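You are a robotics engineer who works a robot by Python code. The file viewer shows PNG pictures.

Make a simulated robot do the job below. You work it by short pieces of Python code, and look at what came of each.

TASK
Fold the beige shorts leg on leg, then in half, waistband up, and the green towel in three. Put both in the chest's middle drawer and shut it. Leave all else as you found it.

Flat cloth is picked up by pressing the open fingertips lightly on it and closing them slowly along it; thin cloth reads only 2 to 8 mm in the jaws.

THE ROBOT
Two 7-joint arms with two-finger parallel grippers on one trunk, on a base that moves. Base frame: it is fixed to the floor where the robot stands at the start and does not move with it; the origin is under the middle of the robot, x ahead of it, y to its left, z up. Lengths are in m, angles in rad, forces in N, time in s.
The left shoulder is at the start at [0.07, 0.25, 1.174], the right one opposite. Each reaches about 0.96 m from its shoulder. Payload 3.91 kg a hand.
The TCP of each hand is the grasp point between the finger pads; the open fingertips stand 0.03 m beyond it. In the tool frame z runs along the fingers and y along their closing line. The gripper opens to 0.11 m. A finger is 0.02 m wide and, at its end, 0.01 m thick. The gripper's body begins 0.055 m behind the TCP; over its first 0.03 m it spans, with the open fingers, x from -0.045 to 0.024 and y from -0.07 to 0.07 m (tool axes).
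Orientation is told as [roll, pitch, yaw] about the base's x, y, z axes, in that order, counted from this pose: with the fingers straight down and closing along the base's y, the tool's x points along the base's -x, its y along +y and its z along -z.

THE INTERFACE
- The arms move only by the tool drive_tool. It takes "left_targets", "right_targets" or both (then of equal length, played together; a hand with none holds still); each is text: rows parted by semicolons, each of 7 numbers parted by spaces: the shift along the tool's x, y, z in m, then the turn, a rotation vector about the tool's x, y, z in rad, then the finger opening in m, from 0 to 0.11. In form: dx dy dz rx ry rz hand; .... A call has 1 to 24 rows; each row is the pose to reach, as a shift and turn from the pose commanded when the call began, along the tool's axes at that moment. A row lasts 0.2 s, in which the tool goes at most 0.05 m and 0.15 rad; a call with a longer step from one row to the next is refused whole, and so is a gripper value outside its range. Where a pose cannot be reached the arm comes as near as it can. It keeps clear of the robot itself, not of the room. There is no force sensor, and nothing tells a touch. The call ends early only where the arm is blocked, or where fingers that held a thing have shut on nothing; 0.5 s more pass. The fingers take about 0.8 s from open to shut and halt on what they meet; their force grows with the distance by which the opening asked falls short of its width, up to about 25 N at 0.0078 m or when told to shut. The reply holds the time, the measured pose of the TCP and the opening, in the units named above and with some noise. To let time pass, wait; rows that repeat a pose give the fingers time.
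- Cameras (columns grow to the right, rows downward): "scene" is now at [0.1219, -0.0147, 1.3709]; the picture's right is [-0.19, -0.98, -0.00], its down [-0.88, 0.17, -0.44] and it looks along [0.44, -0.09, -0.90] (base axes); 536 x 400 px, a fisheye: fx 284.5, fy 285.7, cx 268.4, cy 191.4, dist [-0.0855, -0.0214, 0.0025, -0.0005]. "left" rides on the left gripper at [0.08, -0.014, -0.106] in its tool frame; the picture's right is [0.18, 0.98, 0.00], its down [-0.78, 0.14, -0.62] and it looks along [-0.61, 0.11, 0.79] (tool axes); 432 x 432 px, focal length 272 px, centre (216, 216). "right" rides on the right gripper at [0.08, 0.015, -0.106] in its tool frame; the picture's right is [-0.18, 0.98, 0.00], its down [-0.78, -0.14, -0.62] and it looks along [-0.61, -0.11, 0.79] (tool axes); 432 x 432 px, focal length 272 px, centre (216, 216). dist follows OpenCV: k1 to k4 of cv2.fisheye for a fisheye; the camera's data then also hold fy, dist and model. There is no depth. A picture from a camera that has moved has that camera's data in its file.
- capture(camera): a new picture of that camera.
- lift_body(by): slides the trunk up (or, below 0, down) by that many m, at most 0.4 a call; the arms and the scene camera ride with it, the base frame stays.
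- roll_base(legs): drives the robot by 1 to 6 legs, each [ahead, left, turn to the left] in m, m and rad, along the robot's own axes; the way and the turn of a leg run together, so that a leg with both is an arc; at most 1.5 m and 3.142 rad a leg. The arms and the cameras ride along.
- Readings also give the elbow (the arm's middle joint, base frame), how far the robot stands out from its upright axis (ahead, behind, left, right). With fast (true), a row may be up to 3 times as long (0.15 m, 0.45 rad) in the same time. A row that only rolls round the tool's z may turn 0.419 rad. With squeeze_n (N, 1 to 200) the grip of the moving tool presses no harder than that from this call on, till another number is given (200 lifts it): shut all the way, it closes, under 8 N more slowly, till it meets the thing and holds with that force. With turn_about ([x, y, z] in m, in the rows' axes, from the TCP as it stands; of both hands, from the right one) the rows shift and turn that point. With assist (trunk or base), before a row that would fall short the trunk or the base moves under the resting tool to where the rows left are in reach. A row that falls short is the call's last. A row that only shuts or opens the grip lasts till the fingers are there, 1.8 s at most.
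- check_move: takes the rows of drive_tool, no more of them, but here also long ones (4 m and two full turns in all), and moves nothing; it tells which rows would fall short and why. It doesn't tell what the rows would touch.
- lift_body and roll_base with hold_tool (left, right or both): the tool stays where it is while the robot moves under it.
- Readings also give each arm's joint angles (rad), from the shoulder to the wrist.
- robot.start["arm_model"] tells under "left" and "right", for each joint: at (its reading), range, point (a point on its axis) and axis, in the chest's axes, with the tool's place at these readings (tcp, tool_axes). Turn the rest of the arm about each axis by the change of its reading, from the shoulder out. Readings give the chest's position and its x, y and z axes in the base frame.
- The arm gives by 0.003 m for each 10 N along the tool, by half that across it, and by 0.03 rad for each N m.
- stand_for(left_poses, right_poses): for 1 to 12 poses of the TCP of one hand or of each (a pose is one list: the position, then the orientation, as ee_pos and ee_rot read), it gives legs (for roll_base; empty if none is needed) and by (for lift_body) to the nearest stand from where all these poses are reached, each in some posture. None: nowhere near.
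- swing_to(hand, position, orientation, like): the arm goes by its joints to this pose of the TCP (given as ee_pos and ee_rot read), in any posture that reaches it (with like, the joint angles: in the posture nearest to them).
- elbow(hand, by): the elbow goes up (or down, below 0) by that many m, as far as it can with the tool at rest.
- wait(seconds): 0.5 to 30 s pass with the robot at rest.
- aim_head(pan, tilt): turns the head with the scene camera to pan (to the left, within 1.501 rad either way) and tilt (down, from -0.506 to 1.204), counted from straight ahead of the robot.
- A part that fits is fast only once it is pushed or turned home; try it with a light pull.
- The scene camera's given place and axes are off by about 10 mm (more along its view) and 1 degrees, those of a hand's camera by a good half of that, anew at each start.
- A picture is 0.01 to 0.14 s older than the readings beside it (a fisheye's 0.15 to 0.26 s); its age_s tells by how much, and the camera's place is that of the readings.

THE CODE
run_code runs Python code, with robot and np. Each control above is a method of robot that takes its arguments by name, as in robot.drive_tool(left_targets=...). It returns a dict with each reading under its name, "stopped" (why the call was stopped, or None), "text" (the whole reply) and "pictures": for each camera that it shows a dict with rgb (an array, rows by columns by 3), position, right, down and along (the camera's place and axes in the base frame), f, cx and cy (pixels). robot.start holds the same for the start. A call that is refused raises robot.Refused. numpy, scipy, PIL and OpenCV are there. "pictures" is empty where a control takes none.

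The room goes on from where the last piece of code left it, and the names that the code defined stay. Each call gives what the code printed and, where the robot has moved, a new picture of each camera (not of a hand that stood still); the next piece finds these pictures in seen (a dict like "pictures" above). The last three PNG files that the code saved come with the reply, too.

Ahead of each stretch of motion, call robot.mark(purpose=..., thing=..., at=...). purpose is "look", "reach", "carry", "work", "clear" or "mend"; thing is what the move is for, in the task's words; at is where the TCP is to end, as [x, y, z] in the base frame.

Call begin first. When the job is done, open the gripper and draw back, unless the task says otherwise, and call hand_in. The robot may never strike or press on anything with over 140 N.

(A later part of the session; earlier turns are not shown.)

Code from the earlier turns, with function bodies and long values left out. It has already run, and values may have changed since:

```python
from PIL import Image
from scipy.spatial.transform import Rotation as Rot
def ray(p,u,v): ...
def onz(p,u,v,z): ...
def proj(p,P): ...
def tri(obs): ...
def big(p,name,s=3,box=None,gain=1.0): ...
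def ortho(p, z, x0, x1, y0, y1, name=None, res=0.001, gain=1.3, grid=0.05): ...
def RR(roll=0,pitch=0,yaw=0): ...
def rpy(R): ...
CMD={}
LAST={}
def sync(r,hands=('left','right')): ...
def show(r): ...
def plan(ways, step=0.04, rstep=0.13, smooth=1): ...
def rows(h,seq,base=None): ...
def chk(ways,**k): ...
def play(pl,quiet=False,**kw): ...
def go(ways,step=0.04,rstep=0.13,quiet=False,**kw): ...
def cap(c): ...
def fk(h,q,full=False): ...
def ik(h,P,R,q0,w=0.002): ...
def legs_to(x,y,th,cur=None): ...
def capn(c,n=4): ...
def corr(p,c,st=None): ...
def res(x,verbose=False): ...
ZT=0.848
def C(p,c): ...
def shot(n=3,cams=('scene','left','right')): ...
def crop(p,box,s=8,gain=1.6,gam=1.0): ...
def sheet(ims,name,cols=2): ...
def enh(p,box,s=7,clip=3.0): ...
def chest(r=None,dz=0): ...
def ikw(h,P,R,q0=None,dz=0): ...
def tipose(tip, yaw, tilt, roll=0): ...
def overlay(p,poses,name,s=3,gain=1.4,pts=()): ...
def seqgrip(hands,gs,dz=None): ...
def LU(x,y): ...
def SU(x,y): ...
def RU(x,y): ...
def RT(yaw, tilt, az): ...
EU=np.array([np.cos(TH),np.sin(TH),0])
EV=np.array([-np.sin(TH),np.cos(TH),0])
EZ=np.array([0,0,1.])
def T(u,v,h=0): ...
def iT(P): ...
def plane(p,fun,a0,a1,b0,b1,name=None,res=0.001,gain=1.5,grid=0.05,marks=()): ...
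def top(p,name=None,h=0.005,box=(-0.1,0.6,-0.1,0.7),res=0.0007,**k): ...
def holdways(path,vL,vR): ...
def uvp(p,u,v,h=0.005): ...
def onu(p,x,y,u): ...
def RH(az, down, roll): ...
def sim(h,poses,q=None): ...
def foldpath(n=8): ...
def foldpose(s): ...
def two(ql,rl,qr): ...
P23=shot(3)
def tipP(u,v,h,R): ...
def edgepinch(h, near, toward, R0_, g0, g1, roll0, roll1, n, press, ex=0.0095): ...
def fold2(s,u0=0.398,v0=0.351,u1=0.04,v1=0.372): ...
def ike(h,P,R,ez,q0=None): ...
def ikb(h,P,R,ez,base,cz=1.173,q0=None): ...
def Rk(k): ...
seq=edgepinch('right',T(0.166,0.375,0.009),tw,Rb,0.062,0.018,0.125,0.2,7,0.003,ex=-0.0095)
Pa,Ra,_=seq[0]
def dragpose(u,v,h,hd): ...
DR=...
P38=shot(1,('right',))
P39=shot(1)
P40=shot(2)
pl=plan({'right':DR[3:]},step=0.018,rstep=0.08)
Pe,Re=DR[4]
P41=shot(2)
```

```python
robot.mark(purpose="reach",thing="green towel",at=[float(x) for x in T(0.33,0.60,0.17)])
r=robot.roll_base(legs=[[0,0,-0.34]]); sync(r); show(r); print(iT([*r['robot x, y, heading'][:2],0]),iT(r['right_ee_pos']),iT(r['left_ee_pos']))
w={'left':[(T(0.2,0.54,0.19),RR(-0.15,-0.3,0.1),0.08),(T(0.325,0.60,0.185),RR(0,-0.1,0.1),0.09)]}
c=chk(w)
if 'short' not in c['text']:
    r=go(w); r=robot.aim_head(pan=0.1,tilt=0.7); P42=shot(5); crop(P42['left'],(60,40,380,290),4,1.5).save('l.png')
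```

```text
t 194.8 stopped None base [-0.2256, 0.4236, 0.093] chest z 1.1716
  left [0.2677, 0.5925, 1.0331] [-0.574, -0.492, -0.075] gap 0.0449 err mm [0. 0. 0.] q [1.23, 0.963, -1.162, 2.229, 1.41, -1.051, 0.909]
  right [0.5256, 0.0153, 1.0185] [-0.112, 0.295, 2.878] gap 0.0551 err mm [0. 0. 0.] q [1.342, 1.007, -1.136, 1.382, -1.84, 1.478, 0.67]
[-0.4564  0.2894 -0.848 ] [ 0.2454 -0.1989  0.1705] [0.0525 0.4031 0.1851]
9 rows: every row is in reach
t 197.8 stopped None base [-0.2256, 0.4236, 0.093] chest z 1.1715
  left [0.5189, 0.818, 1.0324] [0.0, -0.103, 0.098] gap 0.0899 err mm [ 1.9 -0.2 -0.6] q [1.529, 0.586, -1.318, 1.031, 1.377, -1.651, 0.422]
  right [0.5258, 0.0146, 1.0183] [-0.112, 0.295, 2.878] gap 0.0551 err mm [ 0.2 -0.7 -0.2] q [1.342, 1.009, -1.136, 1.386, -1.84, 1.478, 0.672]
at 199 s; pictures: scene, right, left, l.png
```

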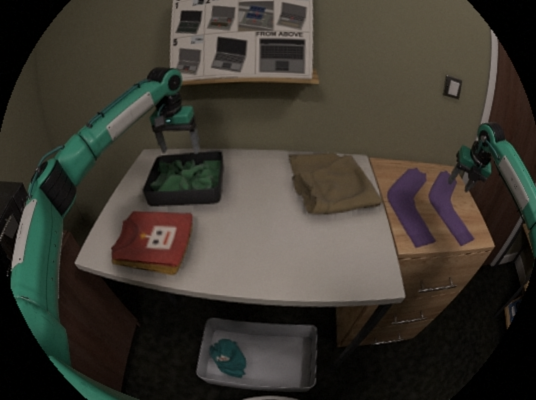

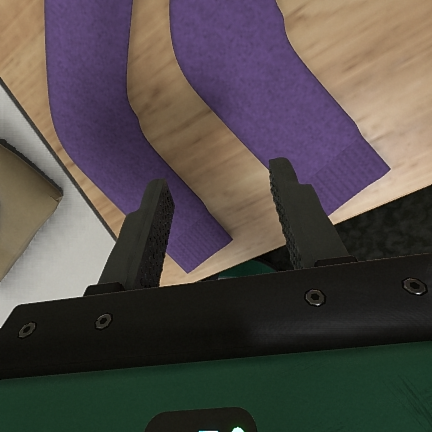

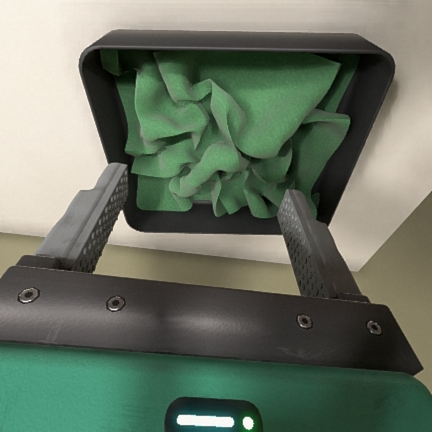

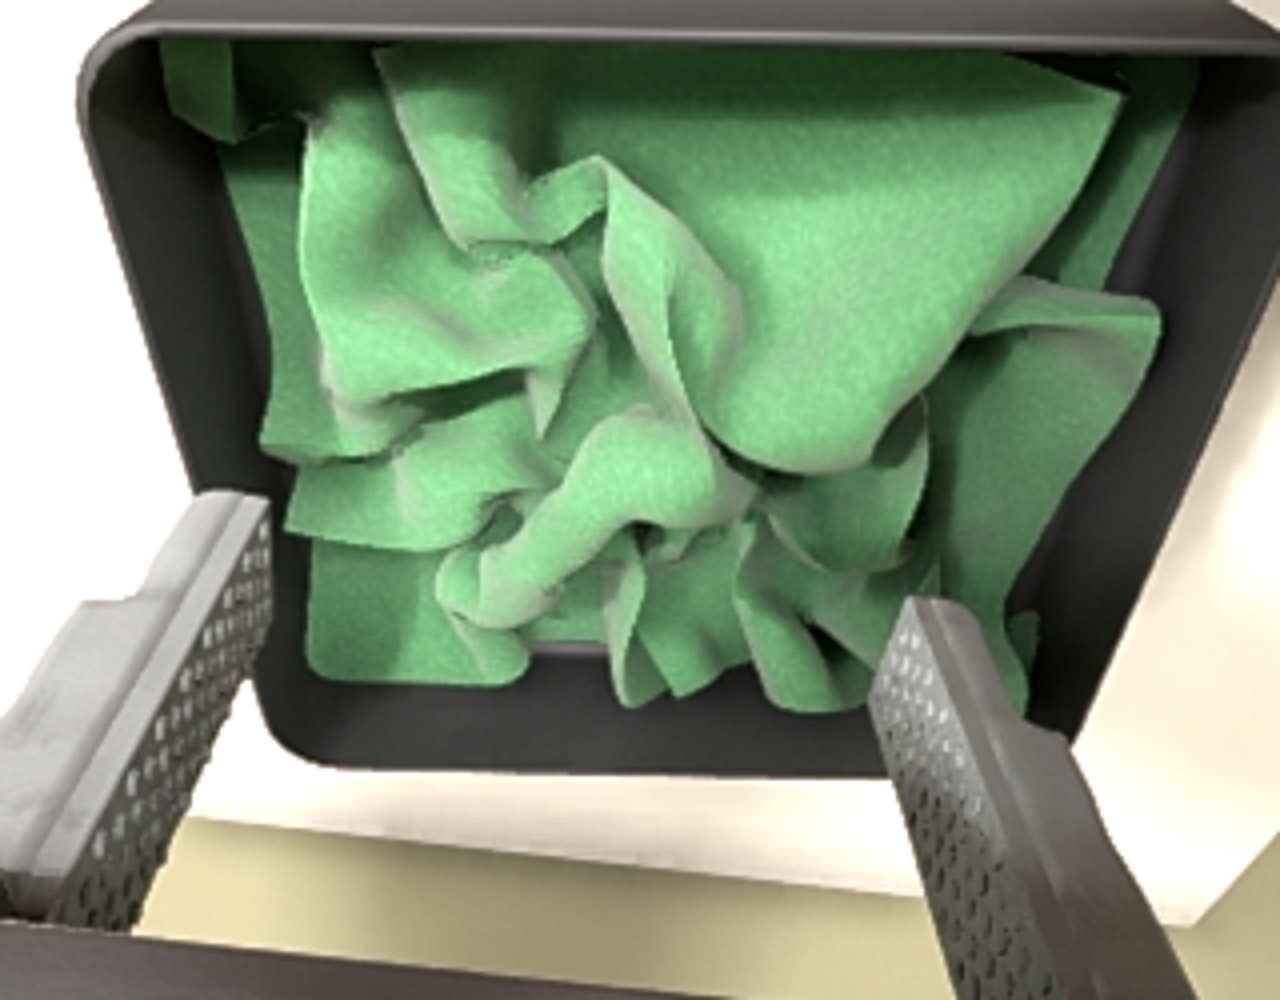

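```python
Rn=RT(-1.75,0.1,0.1)
w={'left':[(T(0.335,0.575,0.155),Rn,0.07)]}
c=chk(w,rstep=0.14)
if 'short' not in c['text']:
    r=go(w,rstep=0.14); P43=shot(6); big(P43['left'],'l.png',3,gain=1.6)
```

```text
14 rows: every row is in reach
t 203.0 stopped None base [-0.2256, 0.4236, 0.093] chest z 1.1713
  left [0.5304, 0.7952, 1.0033] [0.099, 0.027, -1.747] gap 0.0699 err mm [0.7 0.8 0.3] q [1.534, 0.543, -1.414, 1.0, 1.422, -1.571, -1.4]
  right [0.5258, 0.0145, 1.0183] [-0.112, 0.295, 2.878] gap 0.0551 err mm [ 0.2 -0.8 -0.2] q [1.342, 1.009, -1.136, 1.386, -1.84, 1.48, 0.672]
at 203 s; pictures: scene, left, l.png
```

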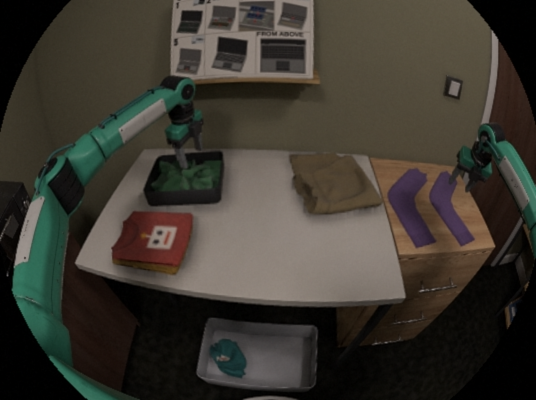

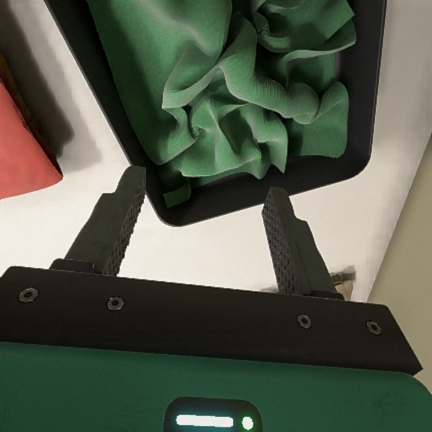

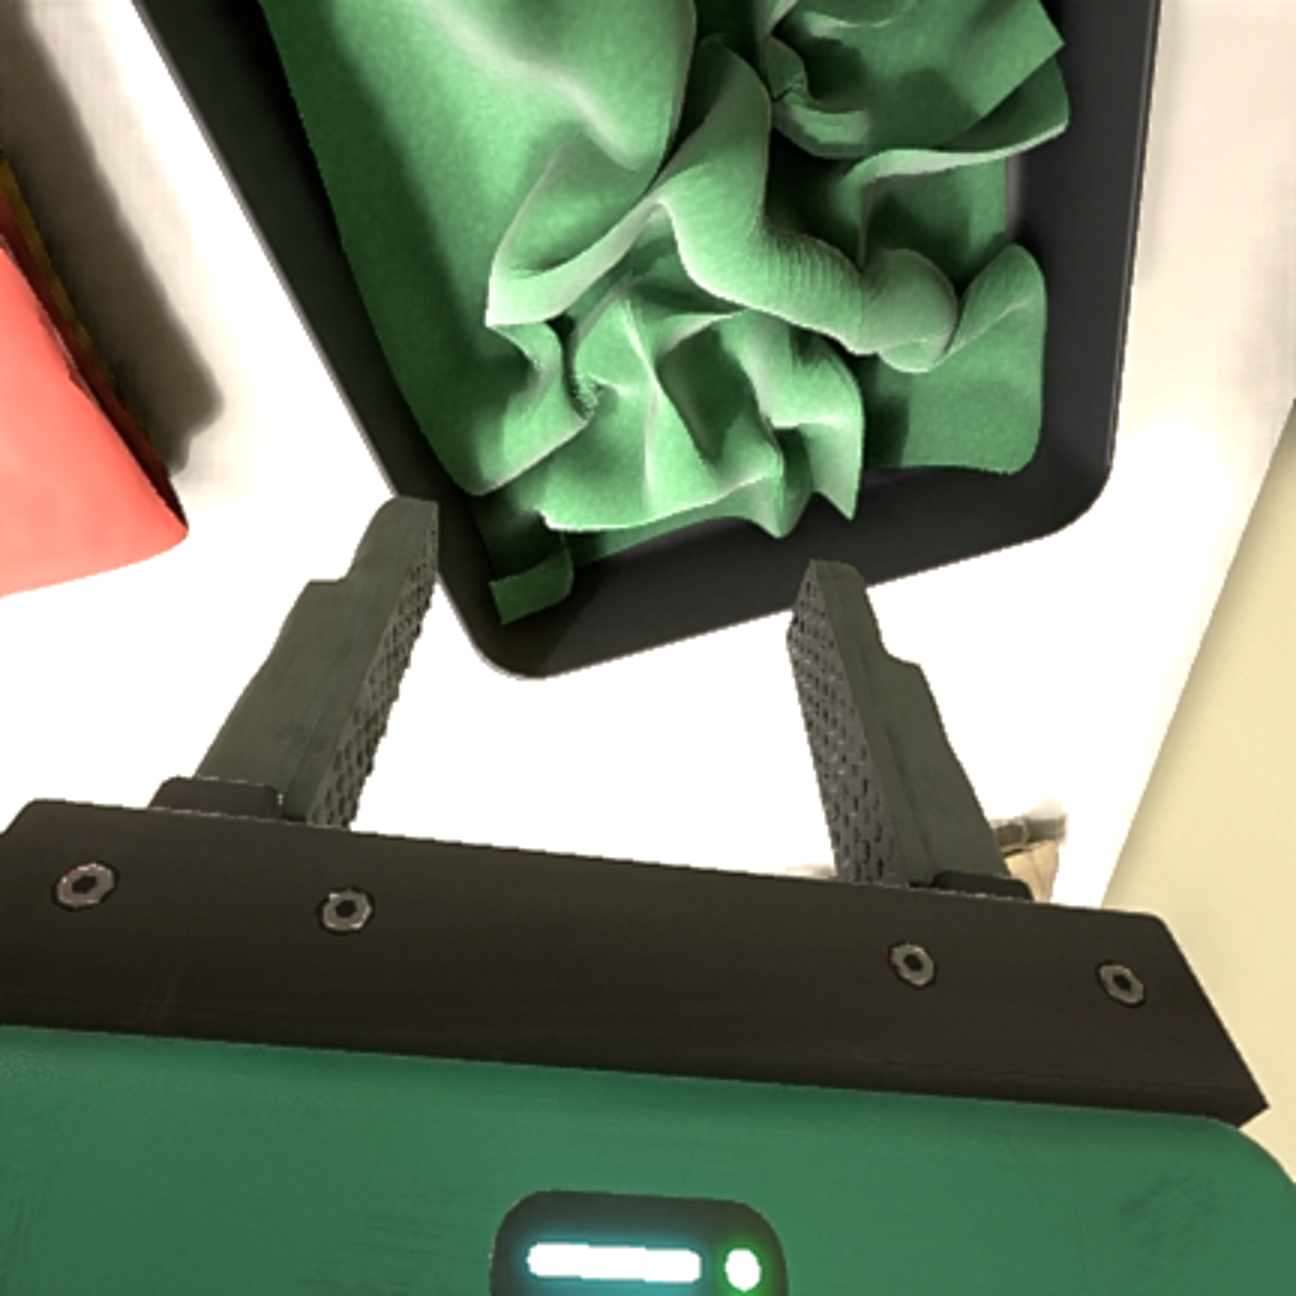

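```python
L42,L43=P42['left'],P43['left']
sheet([crop(L42,(70,25,160,105),9,3.0,0.8),crop(L43,(135,150,225,230),9,3.5,0.8)],'a.png')
def A(x,y): return (L42,60+x/4,40+y/4)
def B(x,y): return (L43,x/3,y/3)
for nm,a,b in(('ridge tip',(598,157),(488,322)),('tab a',(236,140),(572,565)),('tab b',(172,112),(570,595)),('FR corner',(315,678),(1020,472)),('rim NR',(95,60),(520,675)),('rim FR',(285,755),(1090,510)),('pleat',(378,50),(480,493)),('right pleat',(287,530),(852,518))):
    X,e=tri([A(*a),B(*b)]); print(nm,iT(X),e)
for h in(0.06,):
    print([iT(onz(*A(*p),ZT+h)) for p in((160,32),(1250,50),(80,100),(265,720),(330,767),(880,776))])
    print([iT(onz(*B(*p),ZT+h)) for p in((135,0),(480,650),(545,680),(1060,530),(1112,460),(1162,0))])
```

```text
ridge tip [0.3133 0.5944 0.0144] [array([ 0.2, -0.1]), array([0.2, 0.2])]
tab a [0.3221 0.5135 0.0179] [array([-0.8,  0.5]), array([-0.6, -0.6])]
tab b [0.3191 0.4994 0.0153] [array([-0.5,  0.4]), array([-0.3, -0.4])]
FR corner [0.4702 0.5286 0.0322] [array([ 0.3, -0.3]), array([0.4, 0.4])]
rim NR [0.3007 0.4985 0.053 ] [array([-2.1,  1.6]), array([-1.4, -1.5])]
rim FR [0.4824 0.5241 0.0538] [array([ 0.5, -0.5]), array([0.6, 0.7])]
pleat [0.2986 0.5455 0.0194] [array([-0.4,  0.2]), array([-0.3, -0.3])]
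right pleat [0.415  0.5232 0.0335] [array([-0.2,  0.1]), array([-0.1, -0.2])]
[array([0.2909, 0.5153, 0.06  ]), array([0.2639, 0.7038, 0.06  ]), array([0.3044, 0.4992, 0.06  ]), array([0.4626, 0.5206, 0.06  ]), array([0.4795, 0.5383, 0.06  ]), array([0.4555, 0.6994, 0.06  ])]
[array([0.2692, 0.6717, 0.06  ]), array([0.2934, 0.5139, 0.06  ]), array([0.3101, 0.4984, 0.06  ]), array([0.4696, 0.5237, 0.06  ]), array([0.4804, 0.5443, 0.06  ]), array([0.4666, 0.6478, 0.06  ])]
at 203 s; pictures: a.png
```

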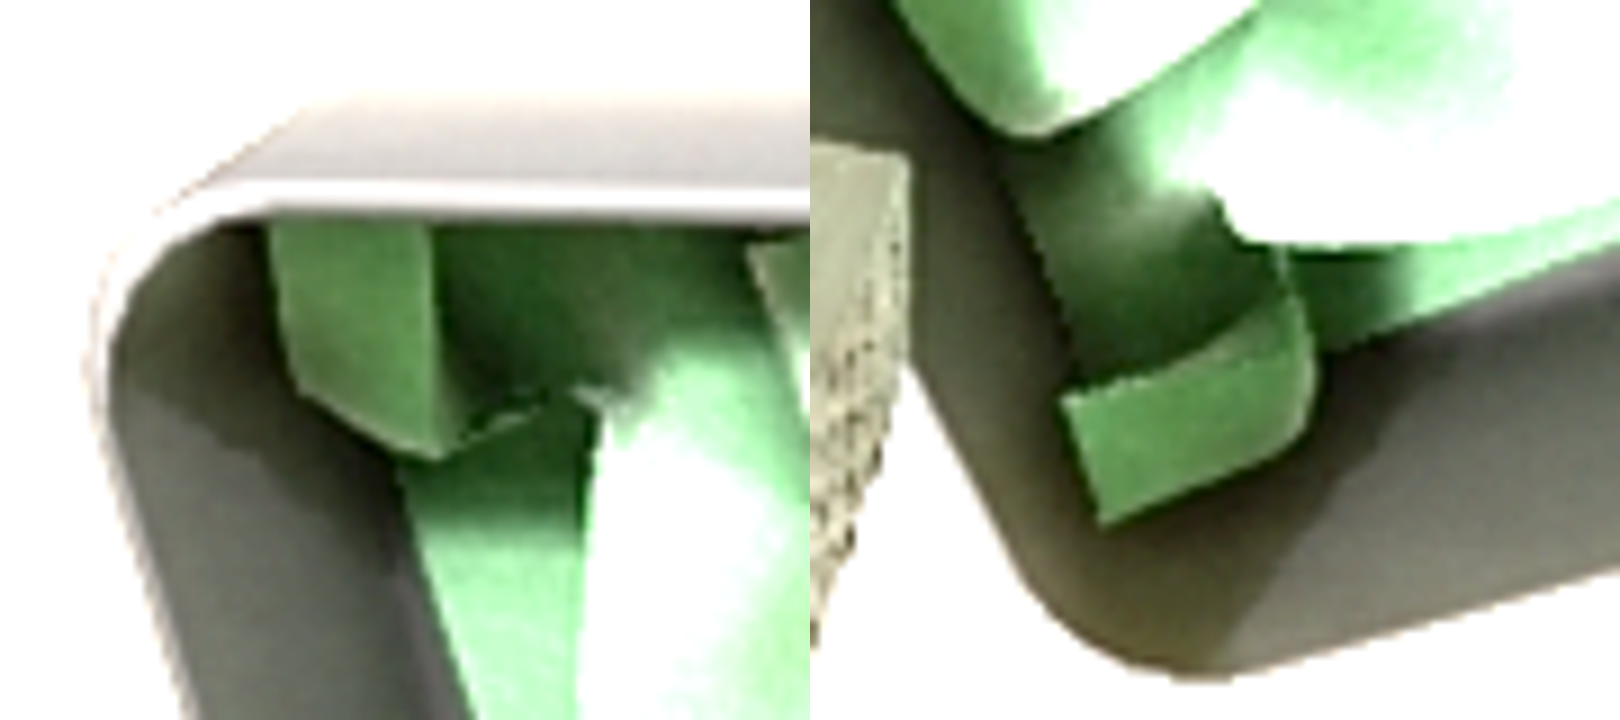

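```python
Rt=Rot.from_rotvec(-EU*0.1+EV*0.1).as_matrix()@RR(0,0,-1.33); print(Rt[:,2]@EU,Rt[:,2]@EV)
Pt=tipP(0.324,0.5135,0.004,Rt)
w={'left':[(Pt-Rt[:,2]*0.07,Rt,0.028)]}
c=chk({'left':w['left']+[(Pt,Rt)]})
if 'short' not in c['text']:
    r=go(w,step=0.03); P44=shot(4,('left',)); overlay(P44['left'],[(Pt,Rt,0.028),(Pt-Rt[:,2]*0.053,Rt,0.028)],'l.png',s=4,gain=2.2)
    Image.open('l.png').crop((400,300,1300,1100)).save('l.png')
```

```text
-0.09966699984131393 -0.09966699984131393
6 rows: every row is in reach
t 204.3 stopped None base [-0.2256, 0.4236, 0.093] chest z 1.1713
  left [0.5347, 0.7431, 0.9513] [-0.115, -0.084, -1.325] gap 0.0278 err mm [0.4 0.  0.3] q [1.461, 0.37, -1.367, 0.745, 1.51, -1.66, -1.059]
  right [0.5259, 0.0145, 1.0183] [-0.112, 0.295, 2.878] gap 0.0551 err mm [ 0.3 -0.8 -0.2] q [1.342, 1.011, -1.136, 1.388, -1.84, 1.48, 0.672]
at 204 s; pictures: scene, left, l.png
```

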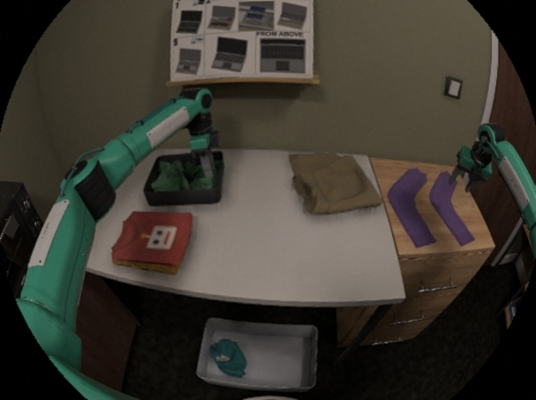

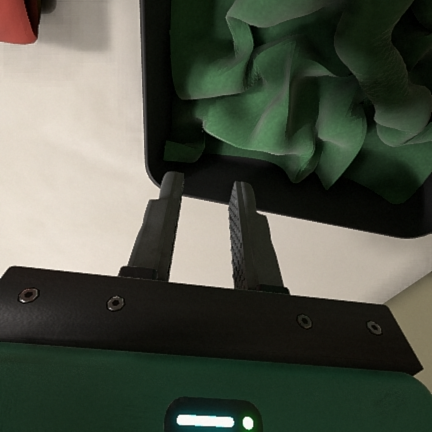

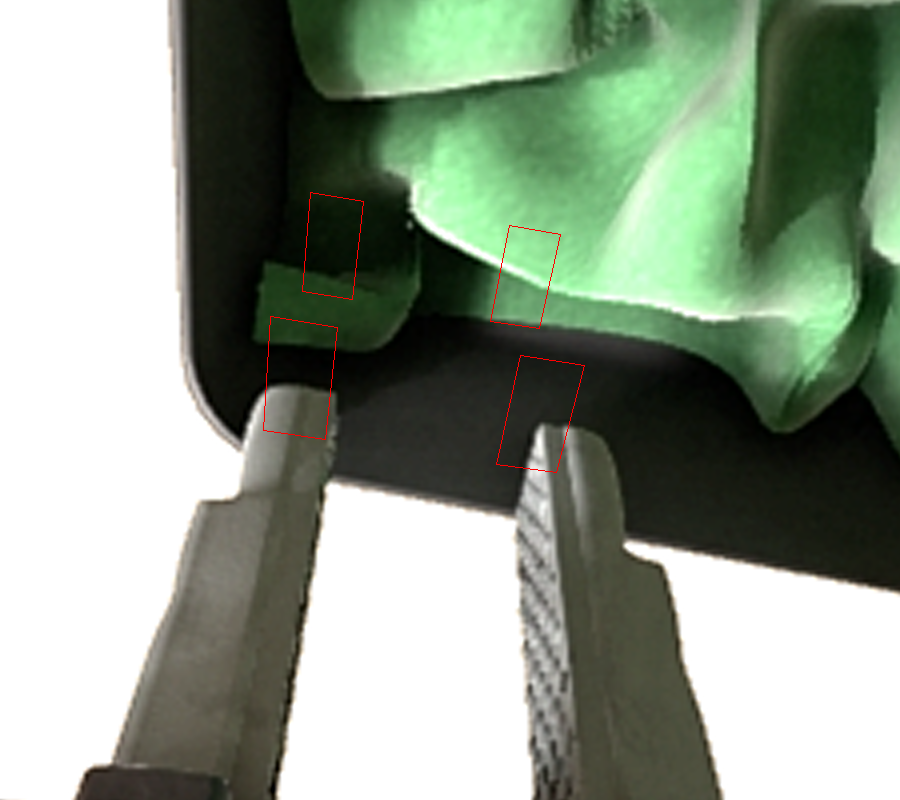

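```python
Pt=tipP(0.3215,0.513,0.004,Rt)
r=go({'left':[(Pt-Rt[:,2]*0.02,Rt,0.028),(Pt,Rt,0.028)]},step=[0.022,0.008])
P45=shot(1,('left',))
e=np.array(r['left_ee_pos'])-CMD['left'][0]; dz=float(np.clip(e[2]-0.002,-0.002,0.003)); print('dz',dz)
r=seqgrip(['left'],[0.023,0.017,0.011,0.005,0,0],[dz]*6)
r=go({'left':[(Pt-Rt[:,2]*0.035+0.004*EV,Rt),(Pt+0.08*EZ+0.025*EV+0.012*EU,Rt)]},step=0.018)
P46=shot(2,('left','scene')); sheet([crop(P45['left'],(100,60,330,280),4,2.2),crop(P46['left'],(100,60,330,280),4,2.0)],'a.png')
```

```text
t 205.6 stopped None base [-0.2256, 0.4236, 0.093] chest z 1.1724
  left [0.5266, 0.7351, 0.8834] [-0.112, -0.085, -1.328] gap 0.0278 err mm [0.9 0.5 1.7] q [1.374, 0.372, -1.396, 0.764, 1.499, -1.559, -1.052]
  right [0.5256, 0.0142, 1.0184] [-0.112, 0.295, 2.876] gap 0.0551 err mm [ 0.  -1.1 -0.1] q [1.34, 1.011, -1.136, 1.388, -1.84, 1.478, 0.672]
dz -0.0003004996667856901
t 212.6 stopped None base [-0.2256, 0.4236, 0.093] chest z 1.1723
  left [0.5263, 0.7354, 0.8826] [-0.112, -0.089, -1.326] gap 0.0055 err mm [0.6 0.8 1.2] q [1.372, 0.375, -1.393, 0.77, 1.501, -1.557, -1.052]
  right [0.5257, 0.0142, 1.0183] [-0.112, 0.295, 2.876] gap 0.0551 err mm [ 0.1 -1.1 -0.2] q [1.34, 1.009, -1.136, 1.386, -1.84, 1.478, 0.672]
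t 214.0 stopped None base [-0.2256, 0.4236, 0.093] chest z 1.1723
  left [0.5357, 0.7614, 0.9621] [-0.113, -0.089, -1.326] gap 0.0026 err mm [0.8 0.6 0.4] q [1.471, 0.384, -1.349, 0.719, 1.501, -1.679, -1.1]
  right [0.5257, 0.0143, 1.0184] [-0.112, 0.295, 2.876] gap 0.0551 err mm [ 0.1 -1.  -0.1] q [1.34, 1.011, -1.136, 1.388, -1.84, 1.478, 0.672]
at 215 s; pictures: scene, left, a.png
```

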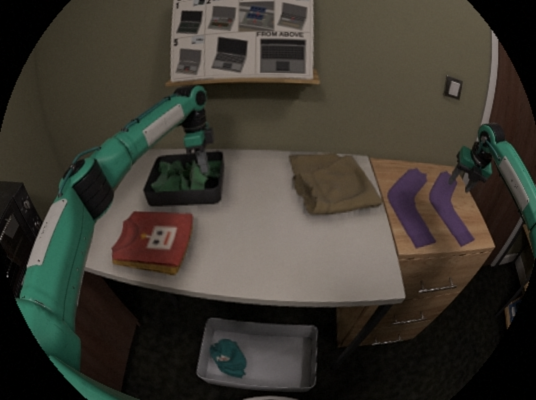

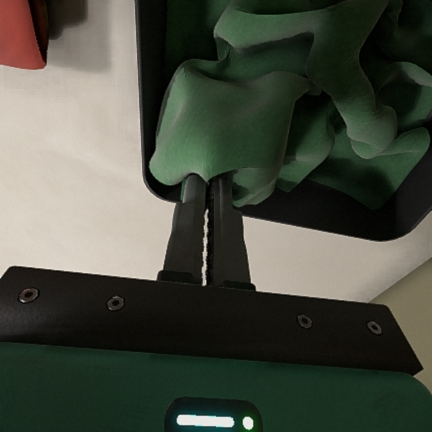

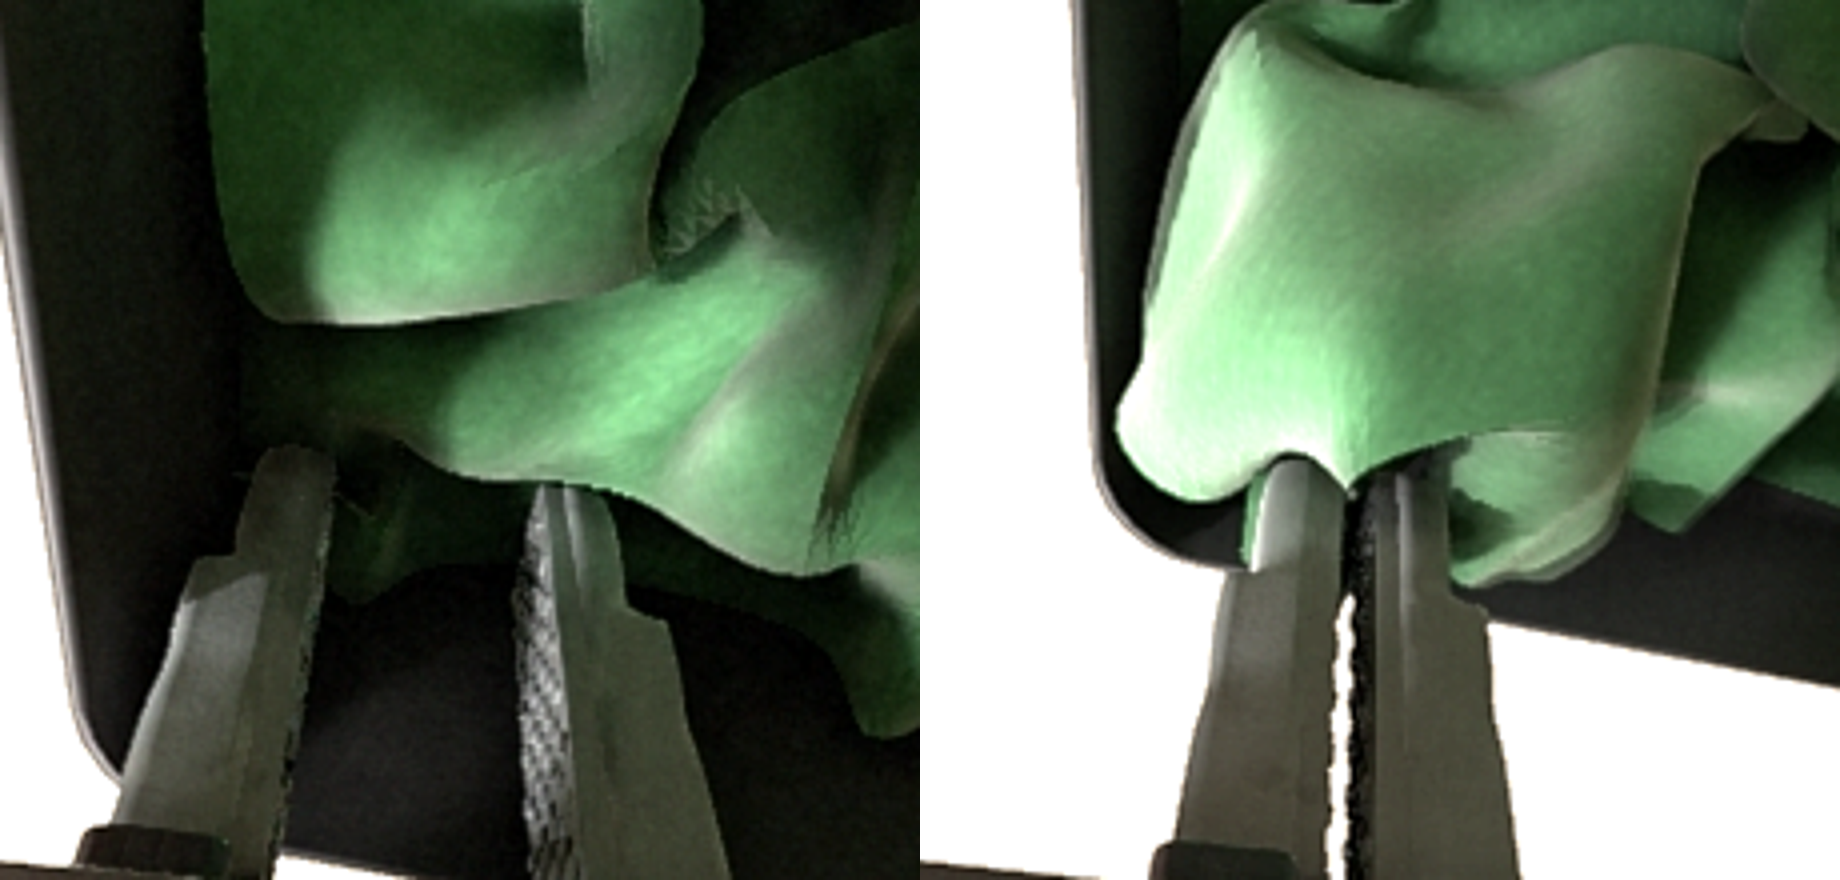

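```python
w={'left':[(T(0.335,0.56,0.22),RT(-1.33,0.15,0.0)),(T(0.315,0.565,0.40),RT(-1.33,0.5,0.0)),(T(0.27,0.55,0.54),RT(-1.33,0.72,0.0)),(T(0.16,0.40,0.57),RT(-1.33,0.75,-0.15))]}
robot.mark(purpose="carry",thing="green towel",at=[float(x) for x in w['left'][-1][0]])
c=chk(w,step=0.03)
if 'short' not in c['text']:
    r=go({'left':w['left'][:3]},step=0.03); P47=shot(1,('scene','left')); big(P47['scene'],'s.png',3,gain=1.6)
```

```text
21 rows: every row is in reach
t 218.7 stopped None base [-0.2256, 0.4236, 0.093] chest z 1.1711
  left [0.4675, 0.7635, 1.3885] [0.703, -0.154, -1.391] gap 0.0029 err mm [-0.3  1.1  0.5] q [1.972, 0.648, -1.211, 1.304, 1.337, -1.621, -0.806]
  right [0.5259, 0.0149, 1.0183] [-0.112, 0.295, 2.878] gap 0.0551 err mm [ 0.3 -0.4 -0.2] q [1.342, 1.009, -1.136, 1.384, -1.84, 1.48, 0.672]
at 219 s; pictures: scene, left, s.png
```

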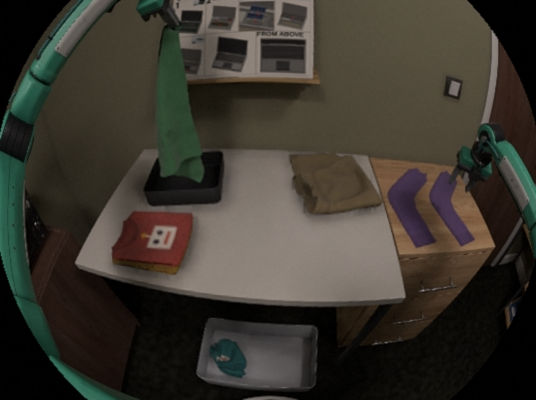

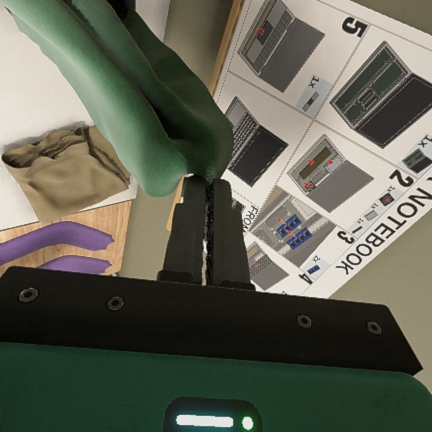

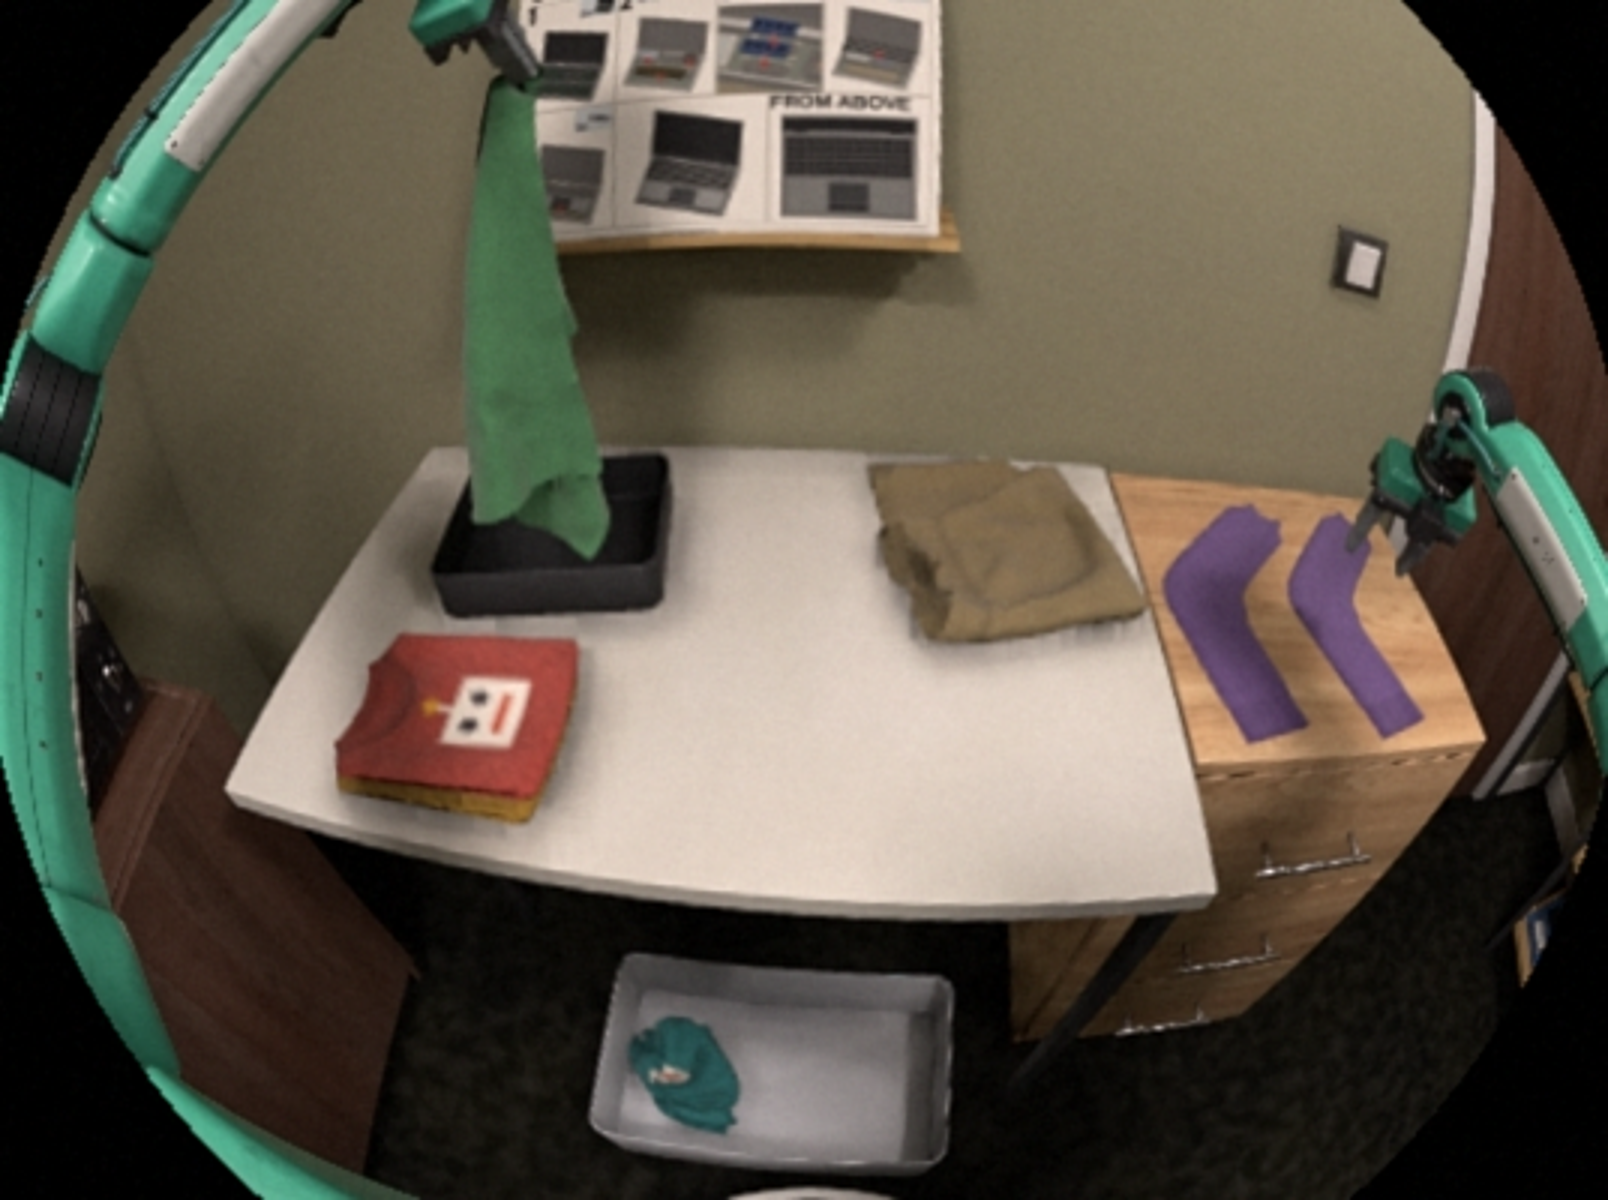

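```python
r=go({'left':[(T(0.24,0.52,0.585),RT(-1.33,0.75,-0.05)),(T(0.15,0.40,0.585),RT(-1.33,0.75,-0.15))]},step=0.03)
Pr=T(0.03,0.15,0.36); Rr=RR(0,-0.85,1.0)
qR=np.array(LAST['right_joint angles']); qT,e=ikw('right',Pr,Rr,np.array([1.64,0.97,-1.2,1.96,1.6,-1.25,0.1])); print(qT,e)
c_,A_=chest()
for s in np.linspace(0,1,9):
    p,R,pts=fk('right',qR+(qT-qR)*s,True); print(round(s,2),iT(A_@p+c_),iT(A_@pts[3]+c_))
robot.mark(purpose="reach",thing="green towel",at=[float(x) for x in Pr])
try:
    r=robot.swing_to(hand='right',position=[float(x) for x in Pr],orientation=[float(x) for x in rpy(Rr)],like=[float(x) for x in qT]); sync(r,('right',)); show(r)
except robot.Refused as ex: print('refused',ex)
P48=shot(1); big(P48['scene'],'s.png',3,gain=1.6); crop(P48['right'],(0,0,432,300),3,1.6).rotate(180).save('r.png')
```

```text
t 224.1 stopped None base [-0.2256, 0.4236, 0.093] chest z 1.1711
  left [0.3648, 0.601, 1.4335] [0.709, -0.262, -1.431] gap 0.0029 err mm [-0.2  0.9  0.5] q [2.072, 0.518, -1.145, 1.55, 1.45, -1.726, -0.387]
  right [0.526, 0.0148, 1.0181] [-0.112, 0.295, 2.878] gap 0.0551 err mm [ 0.4 -0.5 -0.4] q [1.342, 1.007, -1.136, 1.384, -1.84, 1.48, 0.672]
[ 1.6537  0.9971 -1.1331  2.2602  1.5872 -1.1479  0.4516] 1.1321109740385e-05
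0.0 [ 0.243  -0.1983  0.1727] [-0.1666 -0.2931  0.2793]
0.12 [ 0.2544 -0.0654  0.241 ] [-0.1647 -0.2929  0.2881]
0.25 [0.2348 0.0323 0.3423] [-0.1631 -0.2926  0.2969]
0.38 [0.2072 0.0804 0.4435] [-0.1618 -0.2924  0.3058]
0.5 [0.1907 0.0925 0.5128] [-0.1609 -0.2921  0.3147]
0.62 [0.1853 0.0964 0.5313] [-0.1603 -0.2918  0.3237]
0.75 [0.1709 0.1119 0.499 ] [-0.1601 -0.2915  0.3327]
0.88 [0.1225 0.1369 0.4328] [-0.1602 -0.2912  0.3417]
1.0 [0.03 0.15 0.36] [-0.1607 -0.2909  0.3508]
t 229.4 stopped None base [-0.2256, 0.4236, 0.093] chest z 1.1726
  left [0.3646, 0.601, 1.4329] [0.709, -0.262, -1.431] gap 0.0029 err mm [-0.4  0.9 -0.1] q [2.068, 0.518, -1.147, 1.555, 1.449, -1.724, -0.386]
  right [0.2733, 0.3386, 1.2086] [0.0, -0.85, 1.0] gap 0.0551 err mm [0. 0. 0.] q [1.641, 0.993, -1.114, 2.267, 1.581, -1.159, 0.459]
at 230 s; pictures: scene, right, left, s.png, r.png
```

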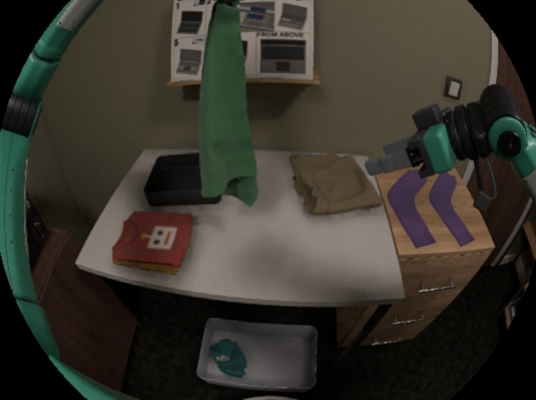

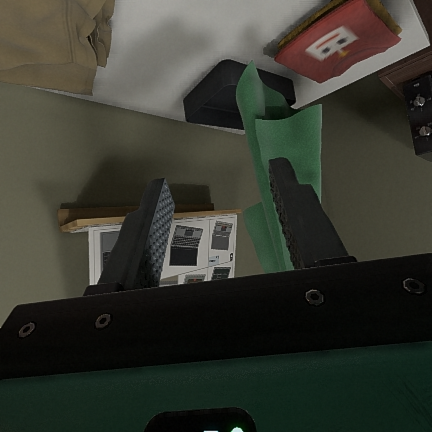

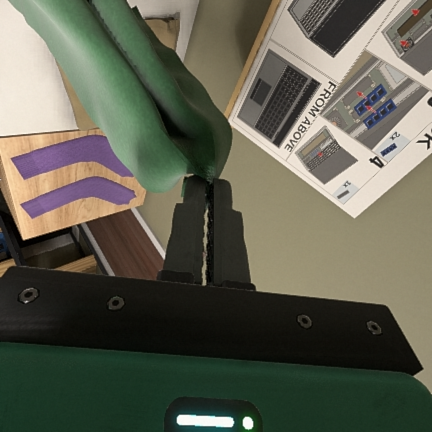

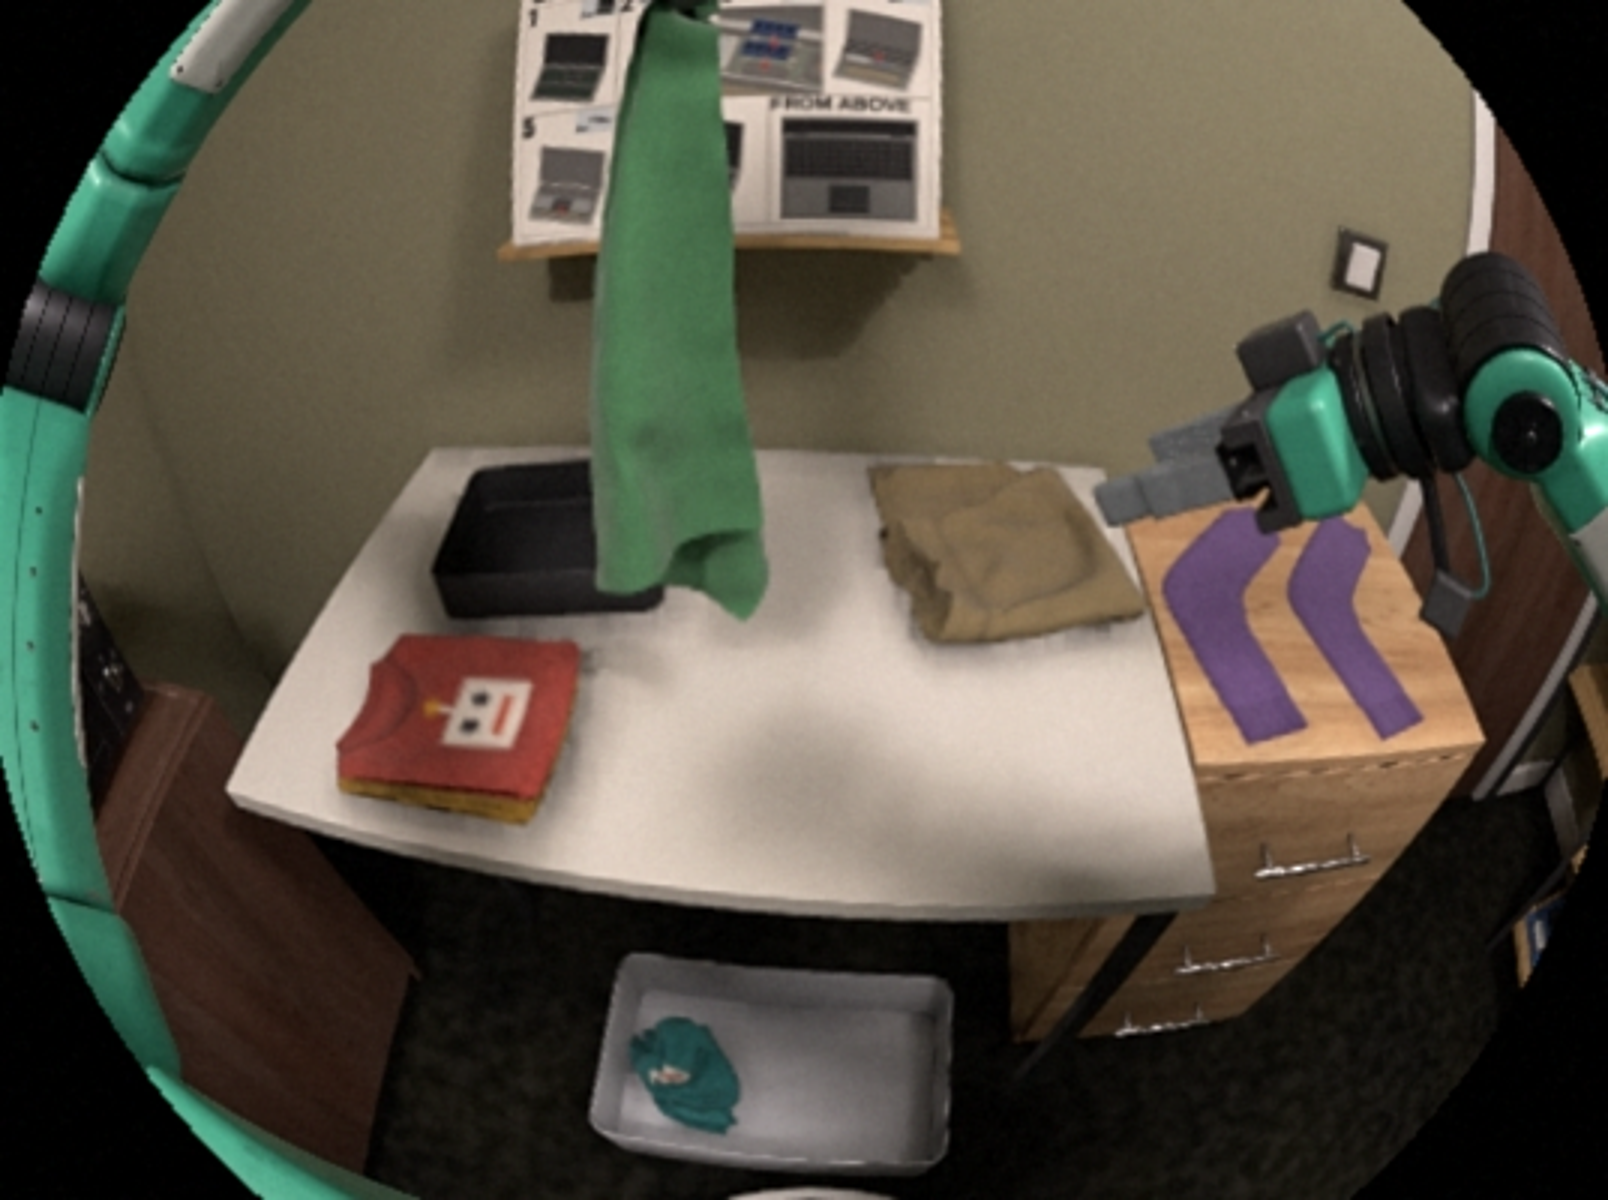

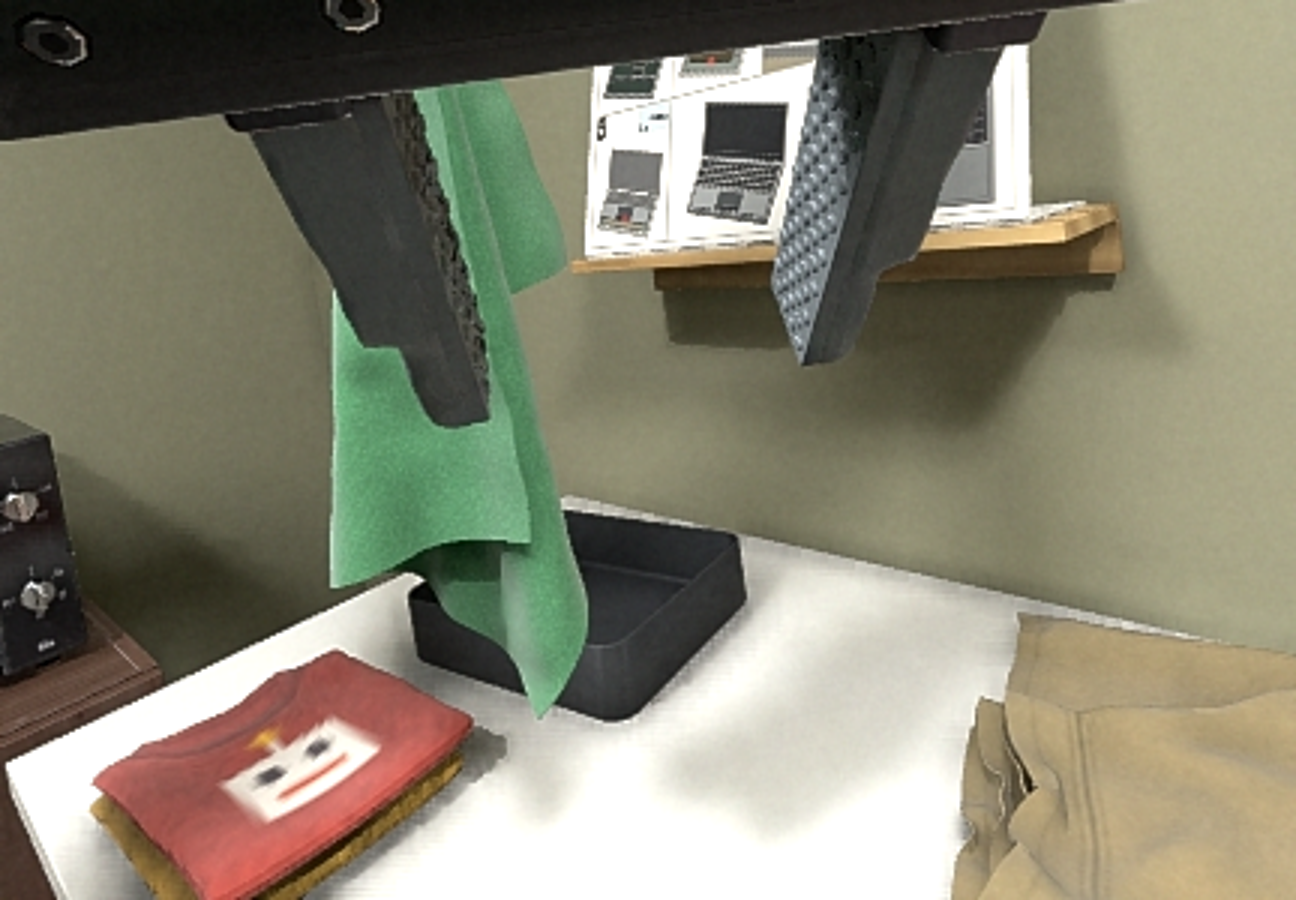

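```python
import inspect
P49=shot(4,['scene','left','right'])
big(P49['scene'],'a.png',2)
big(P49['right'],'b.png',2)
big(P49['left'],'c.png',2)
```

```text
at 230 s; pictures: a.png, b.png, c.png
```

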